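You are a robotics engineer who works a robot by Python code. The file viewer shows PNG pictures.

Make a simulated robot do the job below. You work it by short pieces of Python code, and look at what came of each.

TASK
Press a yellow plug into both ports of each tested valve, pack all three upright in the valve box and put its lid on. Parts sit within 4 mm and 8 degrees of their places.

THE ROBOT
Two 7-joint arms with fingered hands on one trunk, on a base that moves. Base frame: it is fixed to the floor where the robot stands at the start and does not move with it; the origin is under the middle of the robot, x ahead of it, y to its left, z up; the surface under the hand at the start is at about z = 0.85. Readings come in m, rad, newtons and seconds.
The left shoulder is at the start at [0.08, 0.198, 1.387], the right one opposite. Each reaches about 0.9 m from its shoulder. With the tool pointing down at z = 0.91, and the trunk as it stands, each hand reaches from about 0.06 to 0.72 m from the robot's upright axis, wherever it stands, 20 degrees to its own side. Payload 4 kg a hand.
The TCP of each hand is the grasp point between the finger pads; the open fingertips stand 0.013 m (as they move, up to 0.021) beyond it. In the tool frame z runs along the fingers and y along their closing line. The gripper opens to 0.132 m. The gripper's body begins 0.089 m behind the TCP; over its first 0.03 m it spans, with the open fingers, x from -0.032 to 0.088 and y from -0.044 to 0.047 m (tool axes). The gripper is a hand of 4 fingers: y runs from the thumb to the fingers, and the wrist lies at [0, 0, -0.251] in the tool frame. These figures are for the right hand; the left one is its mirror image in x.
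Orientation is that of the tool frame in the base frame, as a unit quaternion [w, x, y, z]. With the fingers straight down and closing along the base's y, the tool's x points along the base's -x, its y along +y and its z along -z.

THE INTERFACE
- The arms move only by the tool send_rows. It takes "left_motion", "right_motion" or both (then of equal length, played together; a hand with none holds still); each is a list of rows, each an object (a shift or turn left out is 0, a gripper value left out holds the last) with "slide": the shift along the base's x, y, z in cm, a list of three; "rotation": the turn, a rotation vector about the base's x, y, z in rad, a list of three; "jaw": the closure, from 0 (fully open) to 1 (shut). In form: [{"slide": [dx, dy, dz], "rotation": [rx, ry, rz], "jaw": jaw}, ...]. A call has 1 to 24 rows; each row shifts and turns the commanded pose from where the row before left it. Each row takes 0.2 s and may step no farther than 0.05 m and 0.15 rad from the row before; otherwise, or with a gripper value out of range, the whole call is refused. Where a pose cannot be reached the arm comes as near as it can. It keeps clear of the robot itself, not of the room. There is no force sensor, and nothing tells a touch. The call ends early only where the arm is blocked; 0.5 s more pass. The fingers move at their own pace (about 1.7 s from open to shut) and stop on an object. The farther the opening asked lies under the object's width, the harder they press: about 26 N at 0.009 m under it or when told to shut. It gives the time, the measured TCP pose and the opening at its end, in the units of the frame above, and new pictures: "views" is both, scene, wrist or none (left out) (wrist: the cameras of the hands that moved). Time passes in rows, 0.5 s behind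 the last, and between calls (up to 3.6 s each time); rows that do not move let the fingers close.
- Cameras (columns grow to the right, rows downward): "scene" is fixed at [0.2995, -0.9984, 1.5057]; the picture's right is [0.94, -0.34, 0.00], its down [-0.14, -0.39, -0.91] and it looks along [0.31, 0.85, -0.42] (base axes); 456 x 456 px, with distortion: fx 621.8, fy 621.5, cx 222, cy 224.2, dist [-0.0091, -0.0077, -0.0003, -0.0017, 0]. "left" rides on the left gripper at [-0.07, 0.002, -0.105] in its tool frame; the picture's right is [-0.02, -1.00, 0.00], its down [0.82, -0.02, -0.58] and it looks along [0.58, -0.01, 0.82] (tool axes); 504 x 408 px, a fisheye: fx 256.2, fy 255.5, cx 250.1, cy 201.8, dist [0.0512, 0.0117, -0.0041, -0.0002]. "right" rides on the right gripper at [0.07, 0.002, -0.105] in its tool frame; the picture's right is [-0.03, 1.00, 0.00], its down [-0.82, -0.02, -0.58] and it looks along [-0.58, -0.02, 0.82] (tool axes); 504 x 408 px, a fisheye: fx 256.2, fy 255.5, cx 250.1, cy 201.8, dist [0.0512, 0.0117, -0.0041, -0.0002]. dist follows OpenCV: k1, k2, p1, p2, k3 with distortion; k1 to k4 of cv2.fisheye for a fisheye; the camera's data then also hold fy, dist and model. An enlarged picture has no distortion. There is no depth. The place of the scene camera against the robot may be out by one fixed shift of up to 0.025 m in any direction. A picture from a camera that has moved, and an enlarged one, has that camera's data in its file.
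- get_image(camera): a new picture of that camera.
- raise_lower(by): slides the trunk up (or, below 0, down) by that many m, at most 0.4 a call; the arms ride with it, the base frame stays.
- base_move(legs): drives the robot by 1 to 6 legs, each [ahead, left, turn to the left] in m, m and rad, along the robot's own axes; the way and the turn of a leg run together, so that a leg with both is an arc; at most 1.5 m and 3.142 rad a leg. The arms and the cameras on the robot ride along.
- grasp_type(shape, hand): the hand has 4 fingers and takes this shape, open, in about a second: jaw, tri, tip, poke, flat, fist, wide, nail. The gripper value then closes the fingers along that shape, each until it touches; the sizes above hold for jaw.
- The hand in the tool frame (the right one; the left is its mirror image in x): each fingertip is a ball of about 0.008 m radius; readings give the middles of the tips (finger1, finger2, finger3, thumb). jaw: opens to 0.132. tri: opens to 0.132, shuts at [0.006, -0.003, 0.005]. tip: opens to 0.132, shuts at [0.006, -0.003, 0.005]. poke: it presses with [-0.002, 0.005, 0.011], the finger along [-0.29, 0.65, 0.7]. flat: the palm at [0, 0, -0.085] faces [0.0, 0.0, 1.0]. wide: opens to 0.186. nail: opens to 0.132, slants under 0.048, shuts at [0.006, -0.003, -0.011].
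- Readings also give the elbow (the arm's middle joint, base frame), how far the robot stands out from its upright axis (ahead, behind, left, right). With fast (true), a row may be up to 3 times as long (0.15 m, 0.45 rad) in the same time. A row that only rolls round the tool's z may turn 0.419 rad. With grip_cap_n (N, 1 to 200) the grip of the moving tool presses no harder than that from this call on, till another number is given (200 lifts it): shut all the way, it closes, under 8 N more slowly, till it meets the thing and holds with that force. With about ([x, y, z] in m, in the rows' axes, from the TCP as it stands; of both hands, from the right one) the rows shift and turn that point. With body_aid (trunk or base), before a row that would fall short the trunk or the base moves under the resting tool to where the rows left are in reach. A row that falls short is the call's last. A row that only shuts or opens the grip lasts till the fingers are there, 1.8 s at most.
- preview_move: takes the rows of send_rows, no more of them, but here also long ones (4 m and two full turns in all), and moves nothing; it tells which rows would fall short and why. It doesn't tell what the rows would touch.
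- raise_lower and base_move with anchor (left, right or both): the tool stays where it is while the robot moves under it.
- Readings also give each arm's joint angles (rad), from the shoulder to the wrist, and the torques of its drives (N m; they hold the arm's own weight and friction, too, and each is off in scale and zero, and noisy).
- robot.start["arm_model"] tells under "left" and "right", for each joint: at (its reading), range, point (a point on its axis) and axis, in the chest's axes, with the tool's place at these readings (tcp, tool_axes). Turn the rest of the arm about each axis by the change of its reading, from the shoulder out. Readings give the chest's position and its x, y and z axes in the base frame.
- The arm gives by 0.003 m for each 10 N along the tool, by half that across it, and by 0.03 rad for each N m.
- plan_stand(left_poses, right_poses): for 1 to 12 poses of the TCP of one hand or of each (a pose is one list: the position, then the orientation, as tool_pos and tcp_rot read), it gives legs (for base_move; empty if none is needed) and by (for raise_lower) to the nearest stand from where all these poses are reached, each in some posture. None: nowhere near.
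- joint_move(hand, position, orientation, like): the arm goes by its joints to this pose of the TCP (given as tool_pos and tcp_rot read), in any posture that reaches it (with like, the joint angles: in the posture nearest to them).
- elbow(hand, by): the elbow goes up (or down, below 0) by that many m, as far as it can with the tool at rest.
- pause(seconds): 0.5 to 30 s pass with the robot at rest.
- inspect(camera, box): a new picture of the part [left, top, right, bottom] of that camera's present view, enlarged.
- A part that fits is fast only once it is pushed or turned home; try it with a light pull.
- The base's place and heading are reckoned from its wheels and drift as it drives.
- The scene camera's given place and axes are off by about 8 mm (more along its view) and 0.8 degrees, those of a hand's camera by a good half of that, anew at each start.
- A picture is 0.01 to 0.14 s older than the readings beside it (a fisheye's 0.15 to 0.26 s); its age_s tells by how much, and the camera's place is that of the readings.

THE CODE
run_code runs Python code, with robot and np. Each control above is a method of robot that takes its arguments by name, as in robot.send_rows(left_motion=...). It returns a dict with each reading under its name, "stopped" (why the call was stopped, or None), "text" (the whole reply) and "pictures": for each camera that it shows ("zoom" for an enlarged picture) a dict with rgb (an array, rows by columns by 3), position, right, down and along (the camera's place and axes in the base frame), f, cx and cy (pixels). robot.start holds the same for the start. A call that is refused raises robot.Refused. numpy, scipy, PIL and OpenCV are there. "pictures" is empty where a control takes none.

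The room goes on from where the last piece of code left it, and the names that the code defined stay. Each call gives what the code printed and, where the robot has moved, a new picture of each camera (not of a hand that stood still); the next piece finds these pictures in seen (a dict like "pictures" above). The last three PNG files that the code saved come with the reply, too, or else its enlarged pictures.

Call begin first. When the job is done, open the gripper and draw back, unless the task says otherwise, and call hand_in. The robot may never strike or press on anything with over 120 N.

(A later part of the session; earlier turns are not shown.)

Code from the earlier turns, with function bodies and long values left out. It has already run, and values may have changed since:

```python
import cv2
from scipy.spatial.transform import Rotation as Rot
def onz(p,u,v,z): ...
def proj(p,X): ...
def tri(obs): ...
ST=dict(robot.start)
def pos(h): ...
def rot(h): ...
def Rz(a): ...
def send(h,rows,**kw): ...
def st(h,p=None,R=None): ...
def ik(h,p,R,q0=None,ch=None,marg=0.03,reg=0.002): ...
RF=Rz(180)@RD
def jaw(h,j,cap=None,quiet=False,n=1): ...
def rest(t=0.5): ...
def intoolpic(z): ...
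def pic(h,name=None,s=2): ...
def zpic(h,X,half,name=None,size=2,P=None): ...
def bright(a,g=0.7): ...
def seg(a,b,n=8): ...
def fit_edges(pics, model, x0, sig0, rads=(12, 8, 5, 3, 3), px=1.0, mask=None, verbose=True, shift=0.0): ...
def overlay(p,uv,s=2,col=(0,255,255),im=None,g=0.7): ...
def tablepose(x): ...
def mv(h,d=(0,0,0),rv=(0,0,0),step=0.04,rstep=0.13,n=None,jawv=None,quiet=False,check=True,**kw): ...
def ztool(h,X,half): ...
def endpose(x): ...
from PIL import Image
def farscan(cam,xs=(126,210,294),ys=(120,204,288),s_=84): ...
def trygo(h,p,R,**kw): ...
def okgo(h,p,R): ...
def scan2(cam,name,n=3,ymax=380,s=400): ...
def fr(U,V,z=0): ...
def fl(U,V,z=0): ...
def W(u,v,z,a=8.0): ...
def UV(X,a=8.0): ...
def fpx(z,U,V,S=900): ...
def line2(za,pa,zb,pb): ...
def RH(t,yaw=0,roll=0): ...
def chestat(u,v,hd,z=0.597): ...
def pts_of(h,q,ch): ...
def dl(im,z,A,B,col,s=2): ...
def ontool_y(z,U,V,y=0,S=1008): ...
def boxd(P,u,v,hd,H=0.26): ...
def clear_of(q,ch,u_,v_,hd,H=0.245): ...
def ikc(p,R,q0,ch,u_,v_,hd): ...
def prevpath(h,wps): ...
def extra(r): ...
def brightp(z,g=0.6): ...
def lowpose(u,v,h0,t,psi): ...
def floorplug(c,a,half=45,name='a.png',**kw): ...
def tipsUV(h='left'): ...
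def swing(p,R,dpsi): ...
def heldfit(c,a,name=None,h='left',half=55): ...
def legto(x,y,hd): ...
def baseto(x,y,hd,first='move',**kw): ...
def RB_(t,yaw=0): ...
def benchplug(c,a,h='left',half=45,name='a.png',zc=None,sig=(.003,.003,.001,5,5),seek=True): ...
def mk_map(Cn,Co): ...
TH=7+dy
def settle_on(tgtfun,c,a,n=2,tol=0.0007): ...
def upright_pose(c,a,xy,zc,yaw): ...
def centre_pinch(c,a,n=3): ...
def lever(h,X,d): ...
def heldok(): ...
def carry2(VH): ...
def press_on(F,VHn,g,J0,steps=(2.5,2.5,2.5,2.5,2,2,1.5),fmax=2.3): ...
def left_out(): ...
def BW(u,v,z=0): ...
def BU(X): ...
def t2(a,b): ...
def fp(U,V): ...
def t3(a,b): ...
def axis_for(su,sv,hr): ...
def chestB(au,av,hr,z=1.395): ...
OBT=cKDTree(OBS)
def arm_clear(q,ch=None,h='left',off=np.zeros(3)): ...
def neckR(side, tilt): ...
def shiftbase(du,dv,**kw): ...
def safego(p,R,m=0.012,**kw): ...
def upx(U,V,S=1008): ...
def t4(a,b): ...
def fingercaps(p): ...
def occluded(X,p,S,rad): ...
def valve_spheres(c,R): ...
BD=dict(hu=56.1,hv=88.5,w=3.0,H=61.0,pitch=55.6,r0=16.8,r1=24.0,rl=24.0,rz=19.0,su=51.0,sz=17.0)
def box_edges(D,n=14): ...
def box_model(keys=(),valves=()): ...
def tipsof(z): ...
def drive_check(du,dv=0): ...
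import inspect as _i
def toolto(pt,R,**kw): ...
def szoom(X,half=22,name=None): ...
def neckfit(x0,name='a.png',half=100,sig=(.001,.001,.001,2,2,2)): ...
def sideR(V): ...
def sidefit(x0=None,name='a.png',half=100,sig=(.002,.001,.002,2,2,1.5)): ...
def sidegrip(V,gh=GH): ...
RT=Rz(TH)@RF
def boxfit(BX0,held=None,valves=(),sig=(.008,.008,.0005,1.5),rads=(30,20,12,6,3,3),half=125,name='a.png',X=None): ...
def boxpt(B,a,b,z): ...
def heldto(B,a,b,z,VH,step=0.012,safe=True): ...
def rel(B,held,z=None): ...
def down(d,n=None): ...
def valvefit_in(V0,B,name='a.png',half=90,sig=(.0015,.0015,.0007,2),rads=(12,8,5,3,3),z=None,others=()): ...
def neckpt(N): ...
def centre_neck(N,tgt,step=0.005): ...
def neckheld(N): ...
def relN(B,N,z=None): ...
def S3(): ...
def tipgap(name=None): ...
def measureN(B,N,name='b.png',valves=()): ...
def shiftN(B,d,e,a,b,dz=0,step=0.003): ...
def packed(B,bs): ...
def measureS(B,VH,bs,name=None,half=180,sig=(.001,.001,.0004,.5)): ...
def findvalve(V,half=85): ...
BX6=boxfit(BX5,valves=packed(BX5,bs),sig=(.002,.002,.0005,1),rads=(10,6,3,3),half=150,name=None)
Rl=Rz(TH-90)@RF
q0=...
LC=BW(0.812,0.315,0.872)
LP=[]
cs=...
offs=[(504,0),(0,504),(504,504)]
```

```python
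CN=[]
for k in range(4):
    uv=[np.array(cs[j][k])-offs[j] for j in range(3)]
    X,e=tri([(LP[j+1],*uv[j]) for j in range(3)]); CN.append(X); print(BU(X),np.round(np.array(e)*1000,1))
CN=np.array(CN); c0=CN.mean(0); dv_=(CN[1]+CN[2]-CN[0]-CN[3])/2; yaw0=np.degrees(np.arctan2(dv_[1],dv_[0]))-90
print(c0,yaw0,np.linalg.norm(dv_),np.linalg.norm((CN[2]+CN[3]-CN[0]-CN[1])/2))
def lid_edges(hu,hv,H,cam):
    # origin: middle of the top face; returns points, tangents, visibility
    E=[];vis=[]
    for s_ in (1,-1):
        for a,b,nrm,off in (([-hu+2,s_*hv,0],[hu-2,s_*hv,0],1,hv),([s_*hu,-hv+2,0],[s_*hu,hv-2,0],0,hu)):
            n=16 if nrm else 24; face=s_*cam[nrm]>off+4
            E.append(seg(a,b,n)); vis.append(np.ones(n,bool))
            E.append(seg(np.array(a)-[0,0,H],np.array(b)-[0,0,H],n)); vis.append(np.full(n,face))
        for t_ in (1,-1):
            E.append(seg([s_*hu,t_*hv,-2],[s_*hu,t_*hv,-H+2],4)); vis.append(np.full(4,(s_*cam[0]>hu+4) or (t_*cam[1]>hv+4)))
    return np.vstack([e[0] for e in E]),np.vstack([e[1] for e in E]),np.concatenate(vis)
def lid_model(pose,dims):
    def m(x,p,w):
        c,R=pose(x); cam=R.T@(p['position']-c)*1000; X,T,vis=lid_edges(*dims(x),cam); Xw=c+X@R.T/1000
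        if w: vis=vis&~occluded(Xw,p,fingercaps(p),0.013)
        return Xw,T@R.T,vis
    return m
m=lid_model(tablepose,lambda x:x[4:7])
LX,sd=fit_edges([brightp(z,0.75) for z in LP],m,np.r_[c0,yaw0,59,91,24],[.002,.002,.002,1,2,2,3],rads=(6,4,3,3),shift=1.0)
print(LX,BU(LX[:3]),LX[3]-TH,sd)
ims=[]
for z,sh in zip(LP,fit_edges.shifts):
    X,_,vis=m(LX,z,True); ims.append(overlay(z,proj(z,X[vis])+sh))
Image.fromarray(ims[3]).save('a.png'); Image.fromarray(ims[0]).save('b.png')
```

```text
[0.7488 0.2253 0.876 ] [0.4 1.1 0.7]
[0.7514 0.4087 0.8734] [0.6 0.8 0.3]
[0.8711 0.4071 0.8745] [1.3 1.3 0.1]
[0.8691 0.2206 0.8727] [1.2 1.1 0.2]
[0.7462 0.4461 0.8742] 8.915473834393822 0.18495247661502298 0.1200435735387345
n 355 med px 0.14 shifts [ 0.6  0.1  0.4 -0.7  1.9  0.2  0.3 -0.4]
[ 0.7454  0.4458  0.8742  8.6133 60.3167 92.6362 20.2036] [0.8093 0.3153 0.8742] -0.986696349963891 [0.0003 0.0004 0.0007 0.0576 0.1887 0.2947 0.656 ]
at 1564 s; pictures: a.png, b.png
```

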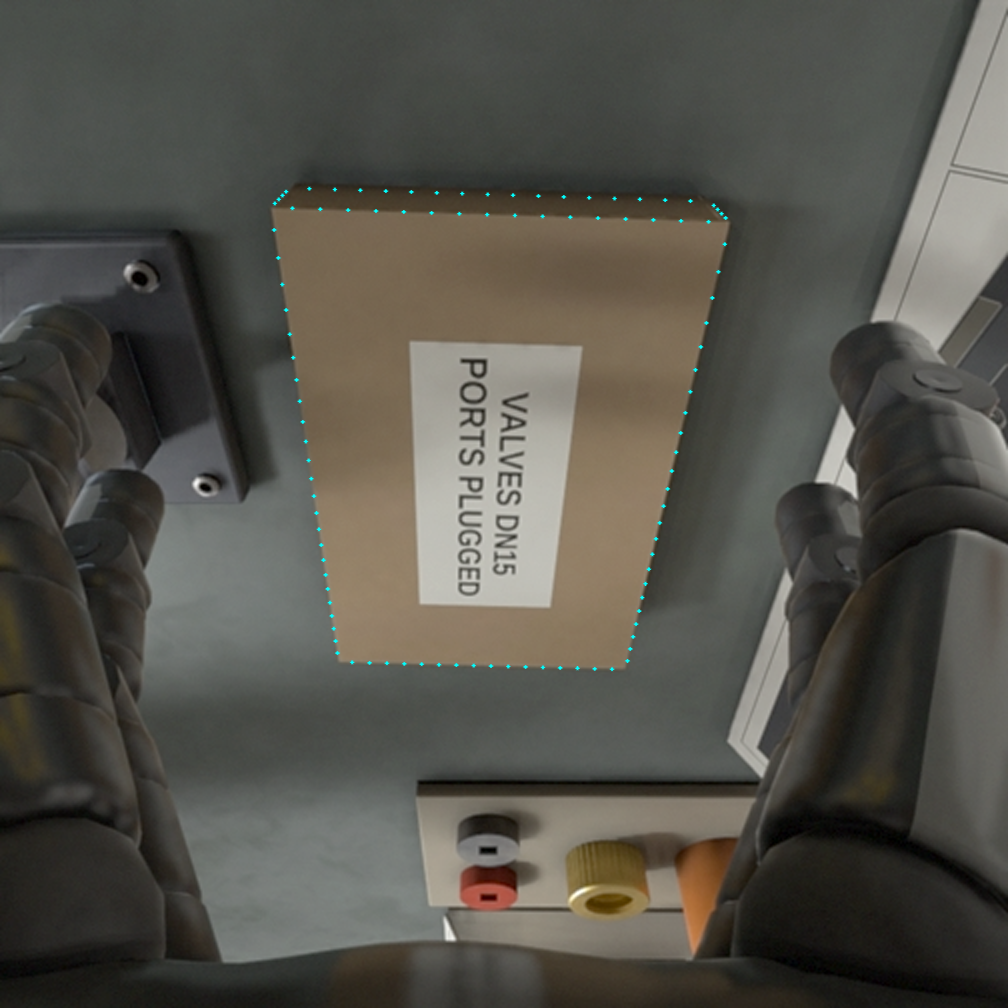

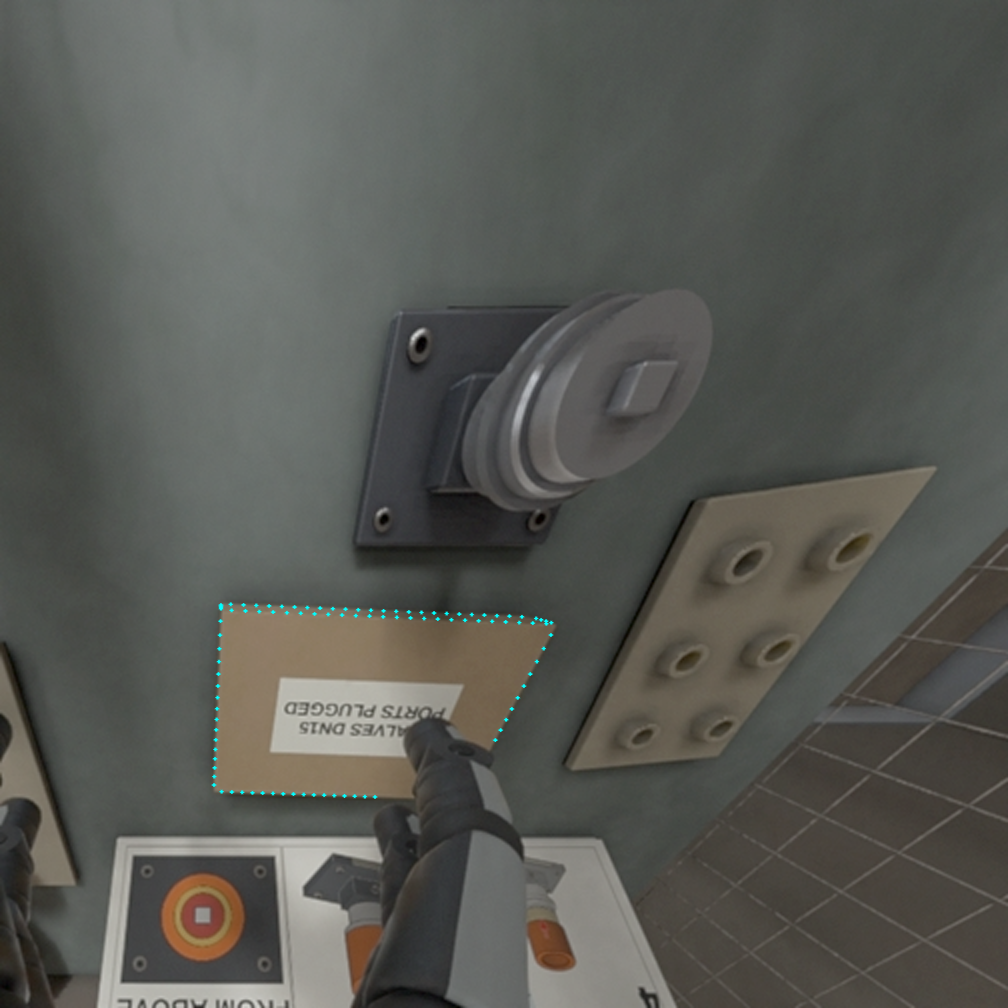

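```python
LD=np.array([60.3,92.5,23.0]); OFF=0.060
def lidgrip(LX,h): 
    R=Rz(LX[3]-90)@RF; return np.array(LX[:3])+Rz(LX[3])@[0,OFF,0]+[0,0,h+0.005],R
def lidpose(x): return np.array(x[:3]),Rot.from_rotvec(np.radians(x[3:6])).as_matrix()@RF@Rz(90)
def lidfit(x0,name='a.png',sig=(.002,.002,.002,1.5,1.5,1.5),rads=(10,6,3,3),dims=False):
    z=ztool('left',np.array([-0.005,0,0.0]),190); p=brightp(intoolpic(z),0.7); p['tips']=[np.array(t) for t in ST['left_fingertips']]; p['TP']=np.zeros(3); p['TR']=np.eye(3)
    if dims:
        m=lid_model(lidpose,lambda x:x[6:9]); x,sd=fit_edges([p],m,np.r_[x0[:6],LD],np.r_[sig,.3,.3,1.5],rads=rads,verbose=False); print('dims',x[6:])
    else:
        m=lid_model(lidpose,lambda x:LD); x,sd=fit_edges([p],m,x0,sig,rads=rads,verbose=False)
    print('lid in tool',np.round(x[:3]*1000,2),np.round(x[3:6],2),'sd',np.round(sd[:3]*1000,2),np.round(sd[3:6],2),'open',ST['left_opening'])
    if name: X,_,vis=m(x,p,True); Image.fromarray(overlay(p,proj(p,X[vis]),g=1)).save(name)
    return x[:6]
p,R=lidgrip(LX,0.018); safego(p,R,step=0.015,quiet=True); rest()
z=pic('left'); c=z['TR'].T@(LX[:3]-z['TP']); print(c, (z['TR'].T@Rz(LX[3])).round(2), (RF@Rz(90)).round(2))
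LH=lidfit(np.r_[c,0,0,0],dims=True)
```

```text
clear [0.425 0.349 0.215 0.126 0.169]
[0.0609 0.001  0.0232] [[-0.   -1.    0.  ]
 [-1.    0.   -0.01]
 [ 0.01 -0.   -1.  ]] [[ 0. -1.  0.]
 [-1. -0.  0.]
 [ 0.  0. -1.]]
dims [60.2444 92.508  26.2443]
lid in tool [61.55  0.07 22.27] [-0.4   0.05  0.07] sd [0.39 0.2  0.47] [0.38 0.19 0.12] open 0.132
at 1566 s; pictures: scene, left, a.png
```

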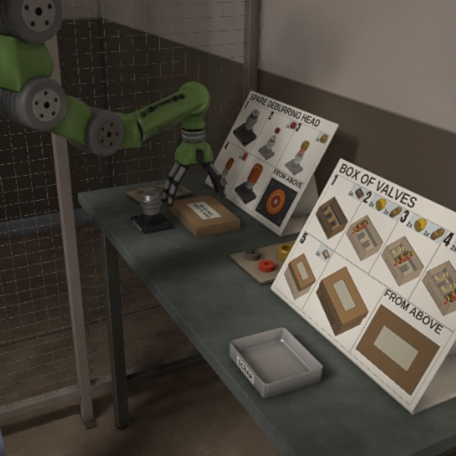

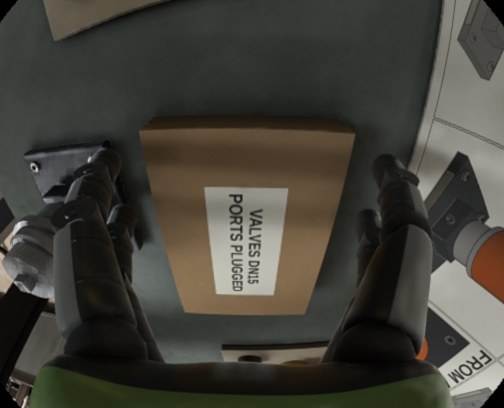

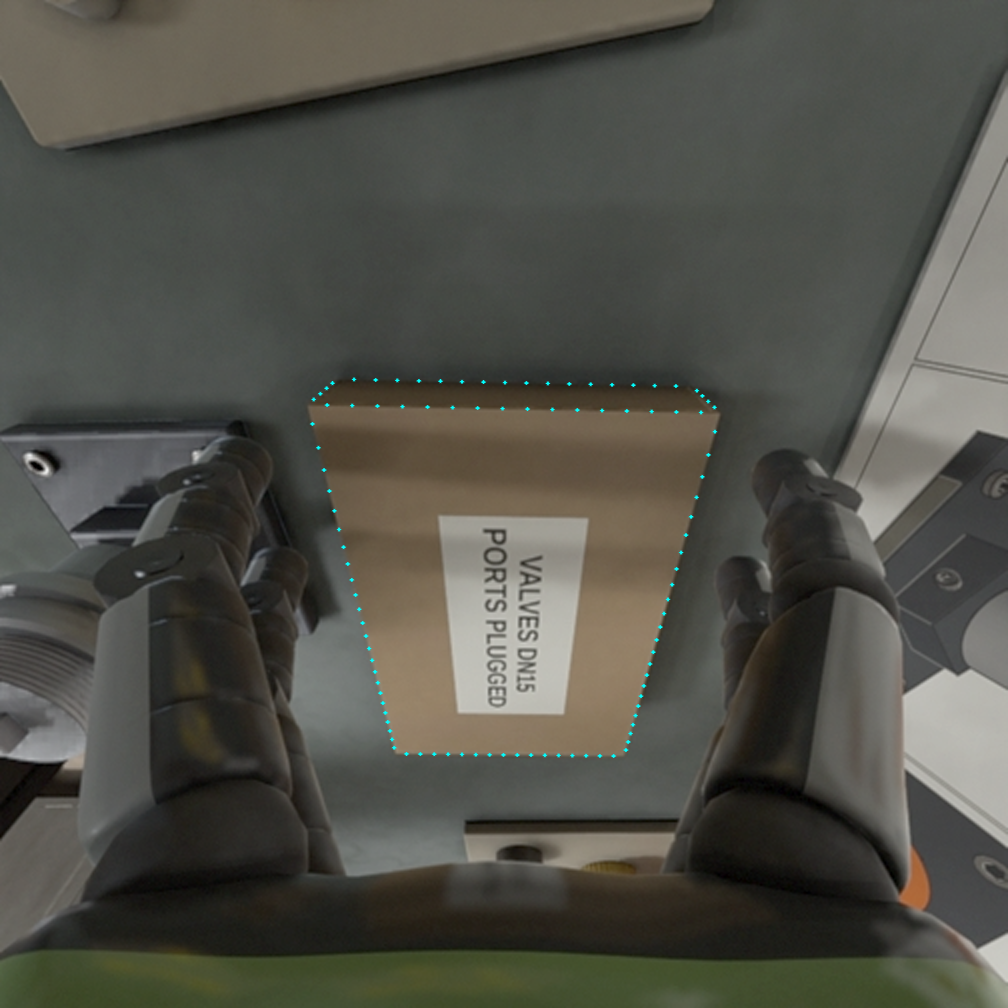

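```python
E=[BU(onz(LP[2],*uv,0.861)) for uv in ((102,149),(129,301))]; print(E, BU(pos('left')))
assert max(e[0] for e in E)<BU(pos('left'))[0]-0.086
LD[2]=24.5
mv('left',rot('left')@[0,0,LH[2]+0.0055],step=0.006,quiet=True); rest(); print(S3(),pic('left')['TP'],ST['left_joint angles'])
LH=lidfit(np.r_[LH[0],LH[1],-0.0055,LH[3:]],None)
jaw('left',1,cap=20,n=3); rest(2); print(ST['left_fingertips'])
LH=lidfit(LH)
```

```text
[array([0.7251, 0.3949, 0.861 ]), array([0.7231, 0.2975, 0.861 ])] [0.8098 0.3766 0.8975]
Traceback (most recent call last):
  File "code253", line 2, in <module>
    assert max(e[0] for e in E)<BU(pos('left'))[0]-0.086
           ^^^^^^^^^^^^^^^^^^^^^^^^^^^^^^^^^^^^^^^^^^^^^
AssertionError
at 1566 s; pictures: none, as the robot has not moved
```

```python
X,e=tri([(LP[1],118,157),(LP[2],125,301),(LP[3],121,250)]); print(BU(X),e)
jaw('left',0.025,n=3); rest()
LD[2]=24.5
mv('left',rot('left')@[0,0,LH[2]+0.0035]+BW(0.001,0),step=0.005,quiet=True); rest(); print(S3(),BU(pic('left')['TP']),ST['left_joint angles'])
LH=lidfit(np.r_[LH[0],LH[1]+0.001,-0.0035,LH[3:]])
szoom(pos('left')+[0,0,0.0],36,'b.png');
```

```text
[0.7185 0.2986 0.8603] [0.0012312615176245146, 0.0019448635892408048, 0.0007360449953881913]
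jaw 0.025 0.1255 [[-0.0183, 0.0702, 0.0059], [0.0178, 0.0701, 0.0059], [0.0184, -0.0704, 0.0061], [-0.0177, -0.0729, 0.0062]]
29.9 [0.8114 0.3774 0.8718] [1.065, 0.026, 0.745, 0.902, 0.695, -2.053, -2.871]
lid in tool [61.87  1.   -3.36] [-0.34  0.01  0.09] sd [0.13 0.19 0.16] [0.31 0.11 0.11] open 0.1296
at 1570 s; pictures: scene, left, a.png, b.png
```

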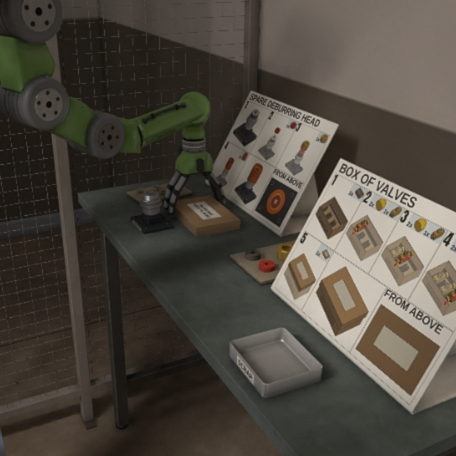

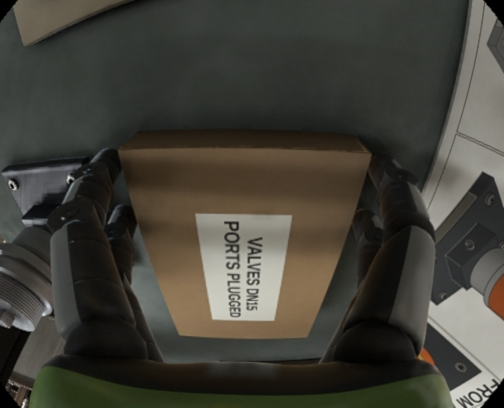

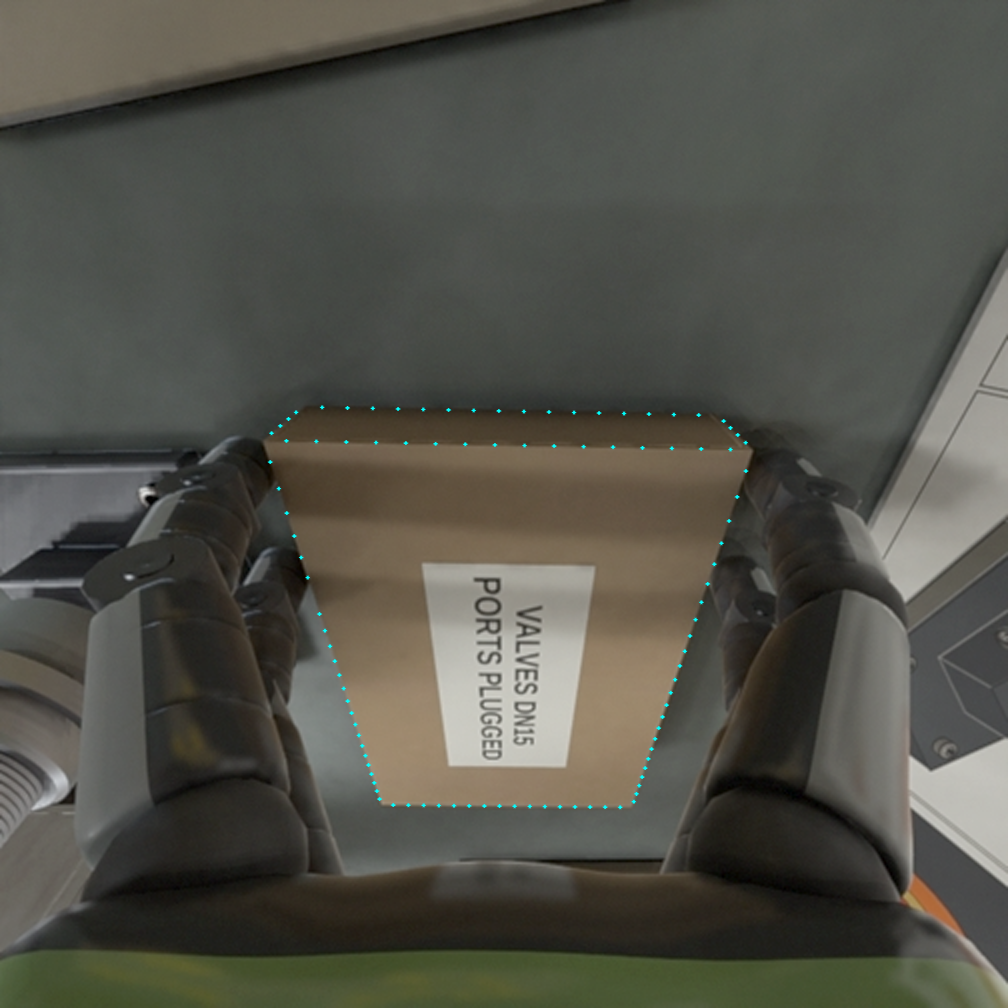

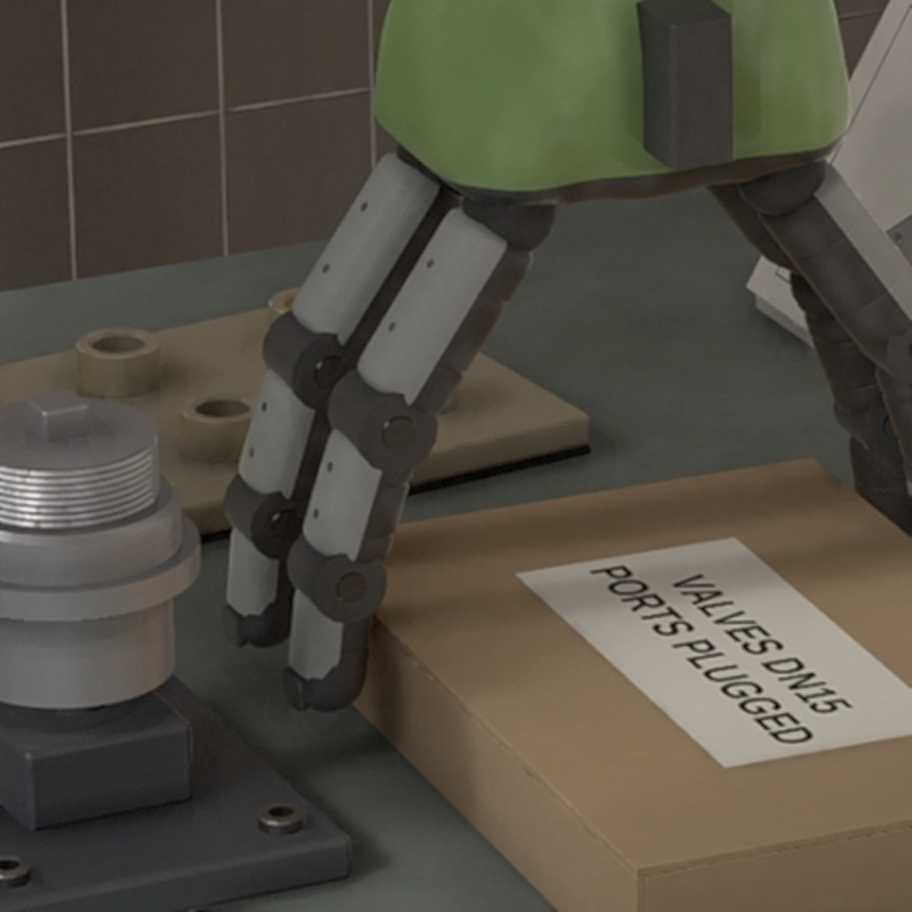

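```python
mv('left',[0,0,-0.002],quiet=True); rest()
jaw('left',1,cap=20,n=3); rest(3); print(ST['left_fingertips'])
LH=lidfit(LH+[0,-0.001,-0.002,0,0,0],None)
mv('left',[0,0,0.012],step=0.002,quiet=True); rest(); LH=lidfit(LH,None)
rest(3); LH=lidfit(LH); print(S3())
szoom(pos('left')+BW(0,-0.05,-0.01),55,'b.png');
```

```text
jaw 1 0.1175 [[-0.0176, 0.064, 0.0061], [0.0183, 0.0643, 0.0064], [0.0181, -0.0637, 0.0056], [-0.0181, -0.0649, 0.007]]
[[-0.0176, 0.064, 0.0061], [0.0183, 0.0643, 0.0064], [0.0181, -0.0637, 0.0056], [-0.0181, -0.0659, 0.006]]
lid in tool [61.31  0.62 -5.65] [-0.27  0.    0.38] sd [0.13 0.2  0.17] [0.31 0.11 0.12] open 0.1165
lid in tool [61.39  0.65 -5.48] [-0.23 -0.12  0.39] sd [0.13 0.21 0.17] [0.31 0.11 0.12] open 0.1165
lid in tool [61.39  0.54 -5.51] [-0.26 -0.07  0.39] sd [0.13 0.21 0.17] [0.31 0.11 0.12] open 0.1165
30.5
at 1580 s; pictures: scene, left, a.png, b.png
```

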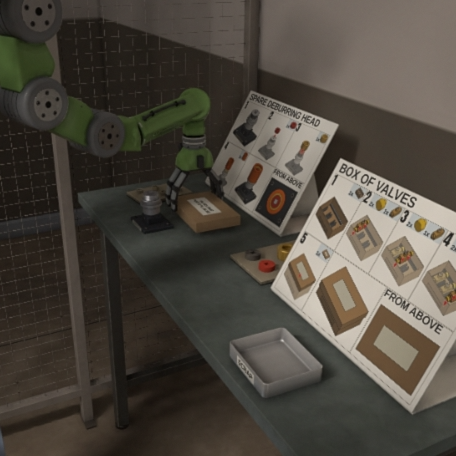

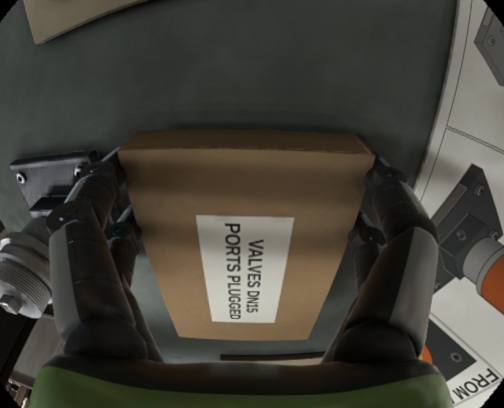

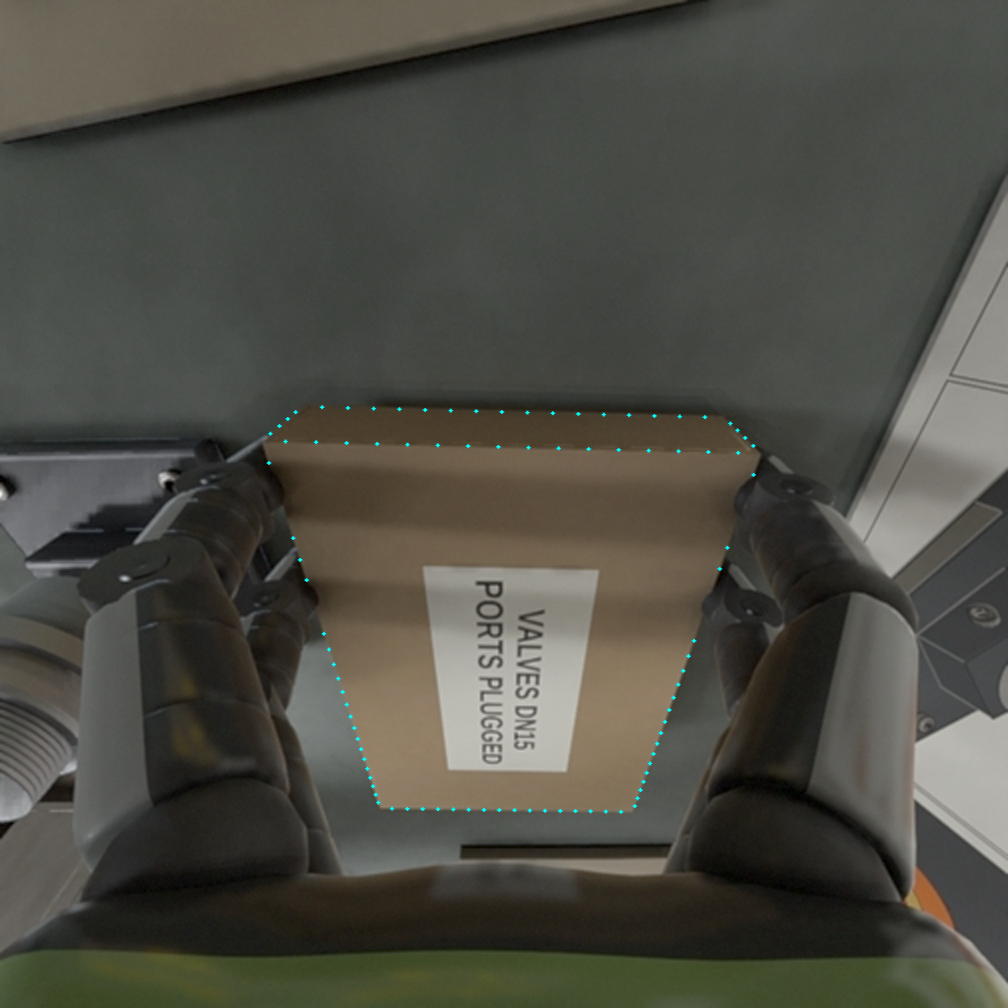

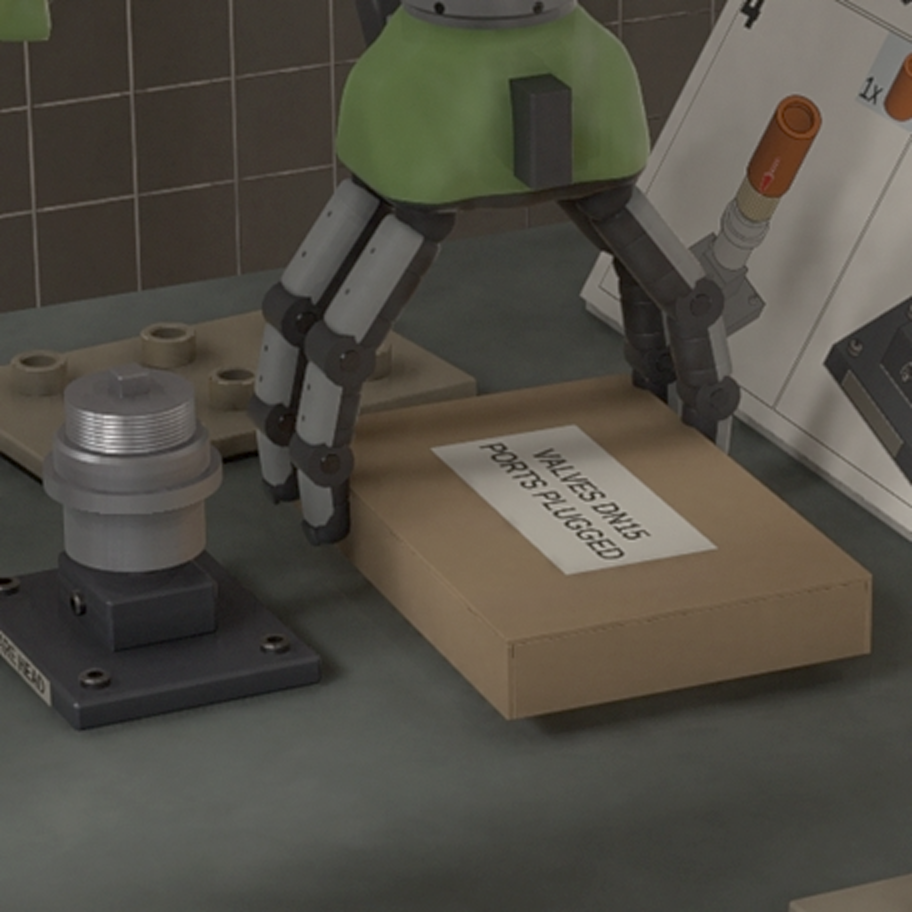

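```python
OB=OBT.data; print(OB.shape,OB.min(0),OB.max(0))
im=np.full((700,1400,3),255,np.uint8)
for X in OB:
    c=(int(255*(X[2]-0.85)/0.27),0,int(255*(1-(X[2]-0.85)/0.27)))
    cv2.circle(im,(int((0.6-X[1])*600),int((1.25-X[0])*1000)),1,c,-1)
    cv2.circle(im,(750+int((X[0]-0.7)*1200),int((1.3-X[2])*1200)),1,(0,0,0) if X[1]<0 else (0,160,0),-1)
Image.fromarray(im).save('a.png')
```

```text
(2816, 3) [ 0.781 -0.52   0.852] [1.094 0.55  1.117]
at 1580 s; pictures: a.png
```

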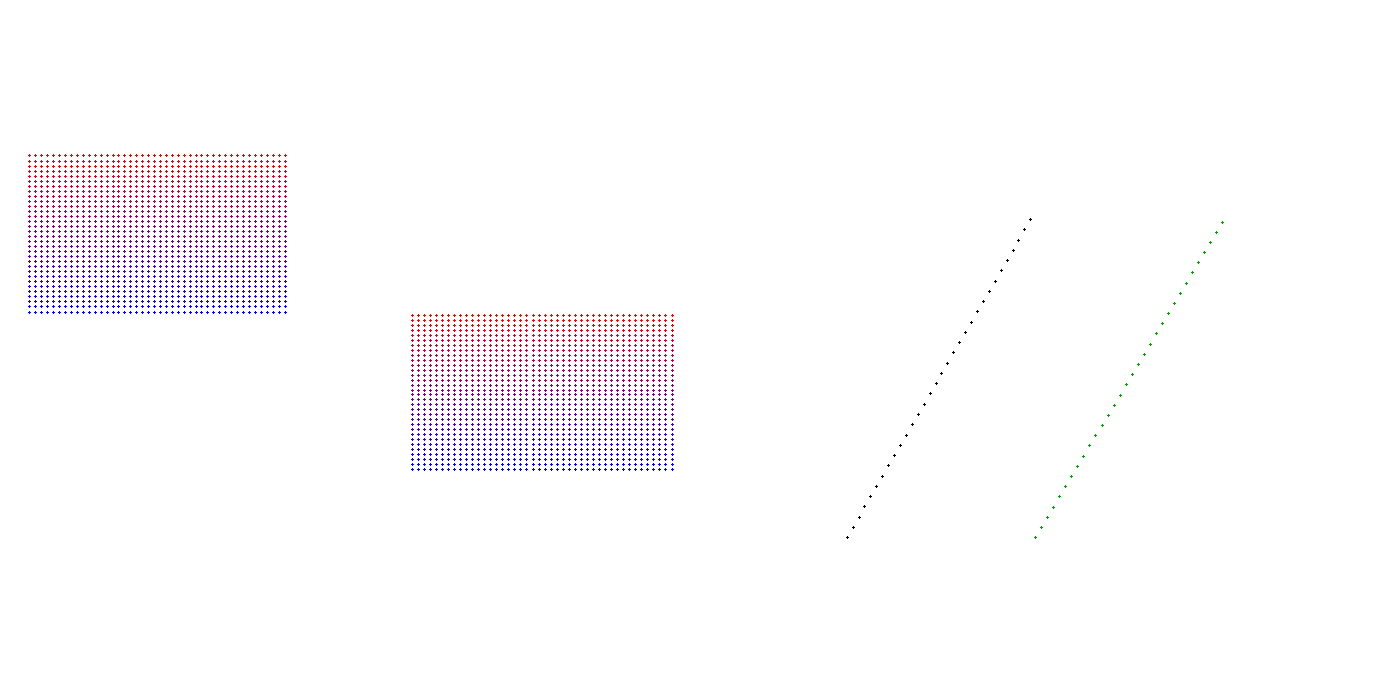

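```python
from scipy.spatial import cKDTree
ex=[]
for u0,u1,u2,vs in ((0.781,0.934,0.975,np.arange(-0.13,-0.4,-0.01)),(0.938,1.094,1.135,np.arange(0.17,0.45,0.01))):
    for s in np.linspace(0,1,28):
        zz=0.852+s*0.265
        for u in np.arange(u0+(u1-u0)*s,u2+(u1-u2)*s+1e-6,0.008):
            ex+=[[u,v,zz] for v in vs]
OB2=cKDTree(np.vstack([OB,ex])+[-0.005,0.006,0]); OBT=OB2
cL,RL=lidpose(LH)
per=np.vstack([seg([-1,s,0],[1,s,0],12)[0] for s in (1,-1)]+[seg([s,-1,0],[s,1,0],18)[0] for s in (1,-1)]+[[[a,b,0] for a in(1,-1) for b in (1,-1)]])*[LD[0],LD[1],0]/1000
LIDP=np.vstack([cL+(per+[0,0,dz])@RL.T for dz in (0,-0.0245)])
FING=np.array([[x,s*y,zz] for x in(-0.027,0.027) for s in(1,-1) for y,zz in((0.075,0.01),(0.078,-0.015),(0.076,-0.045),(0.055,-0.08))])
def lid_clear(p,R):
    Y=(p+np.vstack([LIDP,FING])@R.T)@Rz(TH); return round(min(OB2.query(Y)[0].min(),1.172-Y[:,0].max()),3)
def lidpose_at(u,v,ang,z=0.98):
    R=Rz(TH+ang)@RF; c=R@cL; return BW(u,v,z)-np.r_[c[:2],0],R
def check_path(W,du=0,q=None):
    q=np.array(ST['left_joint angles']) if q is None else q; off=np.array([-du,0,0])
    for A,B in zip(W[:-1],W[1:]):
        cl=9;ca=9;j2=9
        for s in np.linspace(0,1,9):
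            p,R=lidpose_at(*(np.array(A)*(1-s)+np.array(B)*s)); q,e=ik('left',p-BW(du,0),R,q); cl=min(cl,lid_clear(p,R)); ca=min(ca,arm_clear(q,off=off).min()); j2=min(j2,q[1])
        print(B,'lid',cl,'arm',ca,'J2min',round(j2,2),np.round(q,2),round(e,4))
    return q
W1=[(0.81,0.316,-90,0.98),(0.82,0.16,-90,0.98),(0.85,0.08,-45,0.98),(0.84,0.025,0,0.98)]
q=check_path(W1)
print('drive',min(lid_clear(*lidpose_at(0.84+s,0.025,0)) for s in np.linspace(0,0.2,21)))
W2=[(1.04,0.025,0,0.98),(1.045,0.0,-20,0.98),(1.045,-0.035,-55,0.98),(1.055,-0.07,-90,0.98)]
q=check_path(W2,0.2,q)
W3=[(1.055,-0.07,-90,0.98),(1.08,-0.07,-88.5,0.98),(1.08,-0.07,-88.5,0.91)]
q=check_path(W3,0.2,q); q=check_path(W3,0.27,q)
```

```text
(0.82, 0.16, -90, 0.98) lid 0.092 arm 0.152 J2min -0.2 [ 0.71 -0.2   1.24  0.84  0.91 -2.4  -2.28] 0.0
(0.85, 0.08, -45, 0.98) lid 0.055 arm 0.152 J2min -0.29 [ 0.48 -0.29  1.41  0.69  0.84 -2.29 -1.34] 0.0
(0.84, 0.025, 0, 0.98) lid 0.046 arm 0.095 J2min -0.35 [ 0.24 -0.31  1.55  0.51  0.77 -2.18 -0.39] 0.0
drive 0.029
(1.045, 0.0, -20, 0.98) lid 0.019 arm 0.062 J2min -0.31 [ 0.24 -0.25  1.47  0.54  0.78 -2.21 -0.72] 0.0
(1.045, -0.035, -55, 0.98) lid 0.017 arm 0.063 J2min -0.25 [ 0.25 -0.1   1.31  0.58  0.81 -2.25 -1.31] 0.0
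(1.055, -0.07, -90, 0.98) lid 0.025 arm 0.038 J2min -0.1 [ 0.24  0.2   1.01  0.56  0.79 -2.23 -1.93] 0.0
(1.08, -0.07, -88.5, 0.98) lid 0.014 arm 0.035 J2min 0.2 [ 0.26  0.33  0.91  0.51  0.76 -2.18 -1.95] 0.0
(1.08, -0.07, -88.5, 0.91) lid 0.014 arm 0.035 J2min 0.33 [ 0.26  0.36  0.73  0.5   0.63 -1.94 -2.08] 0.0
(1.08, -0.07, -88.5, 0.98) lid 0.014 arm 0.035 J2min -0.15 [ 0.2  -0.04  1.22  0.62  0.82 -2.27 -1.83] 0.0
(1.08, -0.07, -88.5, 0.91) lid 0.014 arm 0.035 J2min -0.04 [ 0.2  -0.01  1.02  0.65  0.69 -2.06 -1.96] 0.0
at 1580 s; pictures: none, as the robot has not moved
```

```python
def run_path(W,step=0.014,rstep=4.5):
    p0,R0=pos('left'),rot('left'); rows=[]
    for A,B in zip(W[:-1],W[1:]):
        A=np.array(A);B=np.array(B); n=int(max(np.ceil(np.linalg.norm((B-A)[[0,1,3]])/step),np.ceil(abs(B[2]-A[2])/rstep),1))
        for s in np.arange(1,n+1)/n:
            p,R=lidpose_at(*(A*(1-s)+B*s)); rows.append({'slide':[float(x) for x in (p-p0)*100],'rotation':[float(x) for x in Rot.from_matrix(R@R0.T).as_rotvec()]}); p0,R0=p,R
    for i in range(0,len(rows),20):
        t=robot.preview_move(left_motion=rows[i:i+20])['text']; assert 'every row is in reach' in t,t
        r=send('left',rows[i:i+20]); assert not r.get('stopped')
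    rest(); st('left',p0,R0)
mv('left',[0,0,0.98-pos('left')[2]],step=0.012,quiet=True); rest()
print(BU(pos('left')+rot('left')@cL))
run_path(W1); LH=lidfit(LH,None)
```

```text
[0.8094 0.3158 0.9883]
left pos [0.765  0.1533 0.9772] open 0.1164 J [ 0.24 -0.32  1.54  0.55  0.78 -2.2  -0.37] perr [ 1.5 -1.7 -2.8] rerr [-0.11 -0.01 -0.08]
lid in tool [61.65  0.46 -5.45] [-0.32 -0.24  0.45] sd [0.14 0.2  0.18] [0.31 0.12 0.13] open 0.1164
at 1591 s; pictures: scene, left, 3088_zoom.png
```

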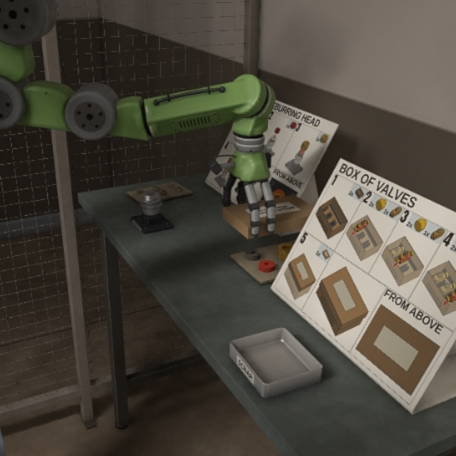

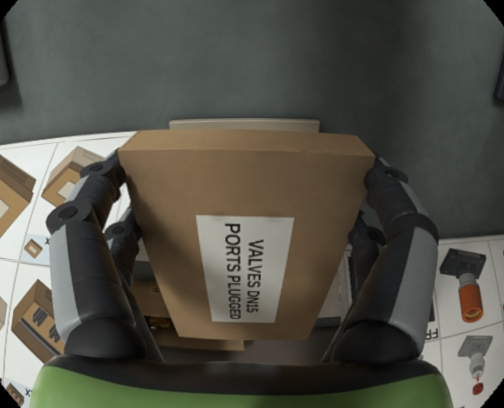

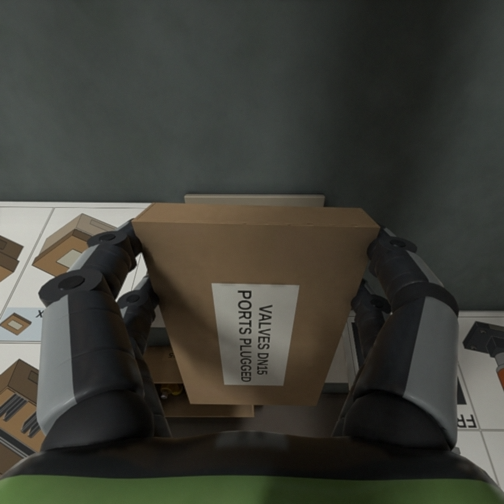

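```python
assert drive_check(0.19)>0.015
shiftbase(0.19,0); rest(); print(BU(pos('left')+rot('left')@cL), lid_clear(pos('left'),rot('left')))
LH=lidfit(LH,None)
z=brightp(zpic('left',boxpt(BX6,0,-0.02,0.9),170),0.6)
X,T,nr=box_edges(BD); Xw=BX6[:3]+X[:nr]@Rz(BX6[3]).T/1000
Image.fromarray(overlay(z,proj(z,Xw),g=1)).save('a.png')
```

```text
drive clearance 0.051
base [0.3749, 0.16] -28.4 [] None
[1.0335 0.0244 0.9834] 0.031
lid in tool [61.55  0.59 -5.51] [-0.04 -0.26  0.34] sd [0.14 0.21 0.17] [0.31 0.12 0.13] open 0.1164
at 1594 s; pictures: scene, right, left, a.png
```

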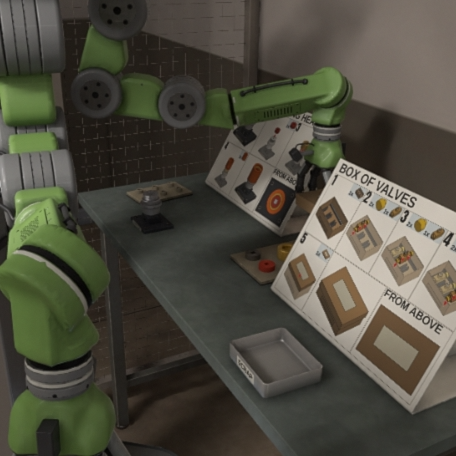

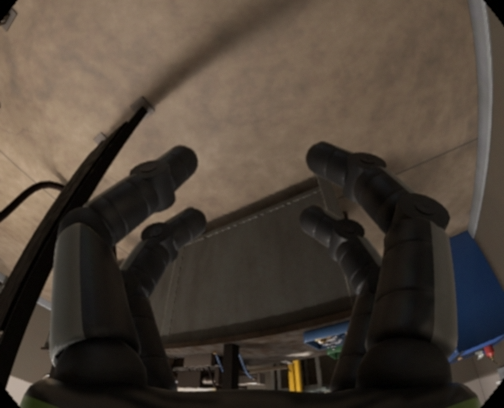

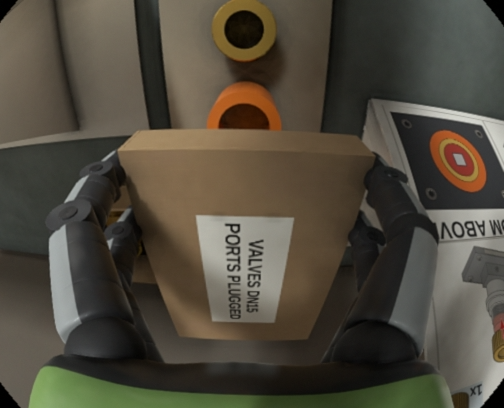

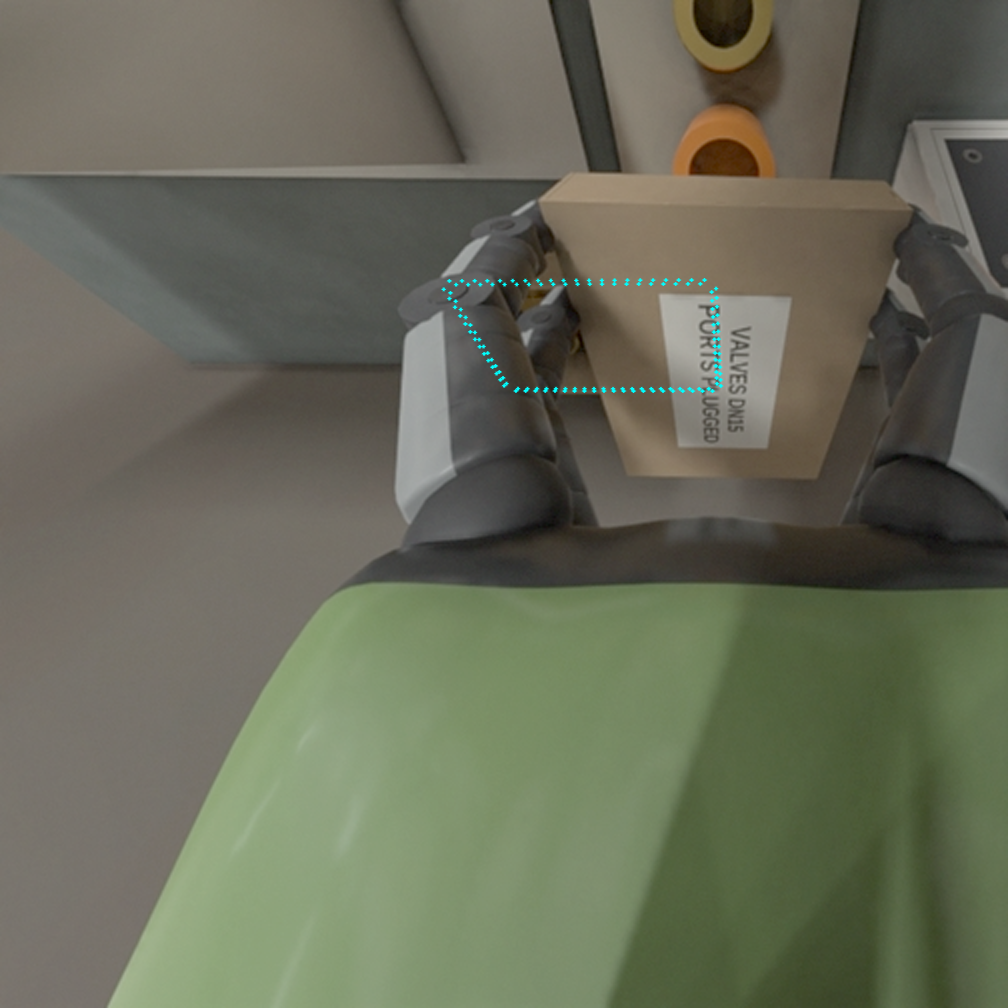

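```python
W2=[(1.0335,0.024,0,0.98),(1.04,0.0,-20,0.98),(1.04,-0.035,-55,0.98),(1.05,-0.07,-88.5,0.98),(1.07,-0.11,-88.5,0.965)]
check_path(W2)
run_path(W2,step=0.012,rstep=4); LH=lidfit(LH,None); print(lid_clear(pos('left'),rot('left')),arm_clear(np.array(ST['left_joint angles'])))
z=brightp(zpic('left',boxpt(BX6,0,0.06,0.9),150),0.6)
X,T,nr=box_edges(BD); Xw=BX6[:3]+X[:nr]@Rz(BX6[3]).T/1000
Image.fromarray(overlay(z,proj(z,Xw),g=1)).save('a.png')
```

```text
(1.04, 0.0, -20, 0.98) lid 0.024 arm 0.059 J2min -0.29 [ 0.24 -0.22  1.44  0.56  0.8  -2.24 -0.7 ] 0.0
(1.04, -0.035, -55, 0.98) lid 0.022 arm 0.061 J2min -0.22 [ 0.25 -0.07  1.27  0.61  0.83 -2.28 -1.29] 0.0
(1.05, -0.07, -88.5, 0.98) lid 0.03 arm 0.041 J2min -0.07 [ 0.24  0.23  0.98  0.59  0.81 -2.25 -1.88] 0.0
(1.07, -0.11, -88.5, 0.965) lid 0.024 arm 0.041 J2min 0.23 [ 0.19  0.44  0.77  0.5   0.73 -2.11 -1.92] 0.0
left pos [1.0613 0.132  0.964 ] open 0.1161 J [ 0.19  0.4   0.82  0.49  0.73 -2.11 -1.92] perr [-0.8  1.7 -1. ] rerr [-0.18  0.15  0.35]
lid in tool [61.5   0.45 -5.28] [-0.02 -0.34  0.32] sd [0.13 0.2  0.17] [0.3  0.11 0.12] open 0.1161
0.025 [0.167 0.095 0.06  0.054 0.071]
at 1601 s; pictures: scene, left, a.png
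```

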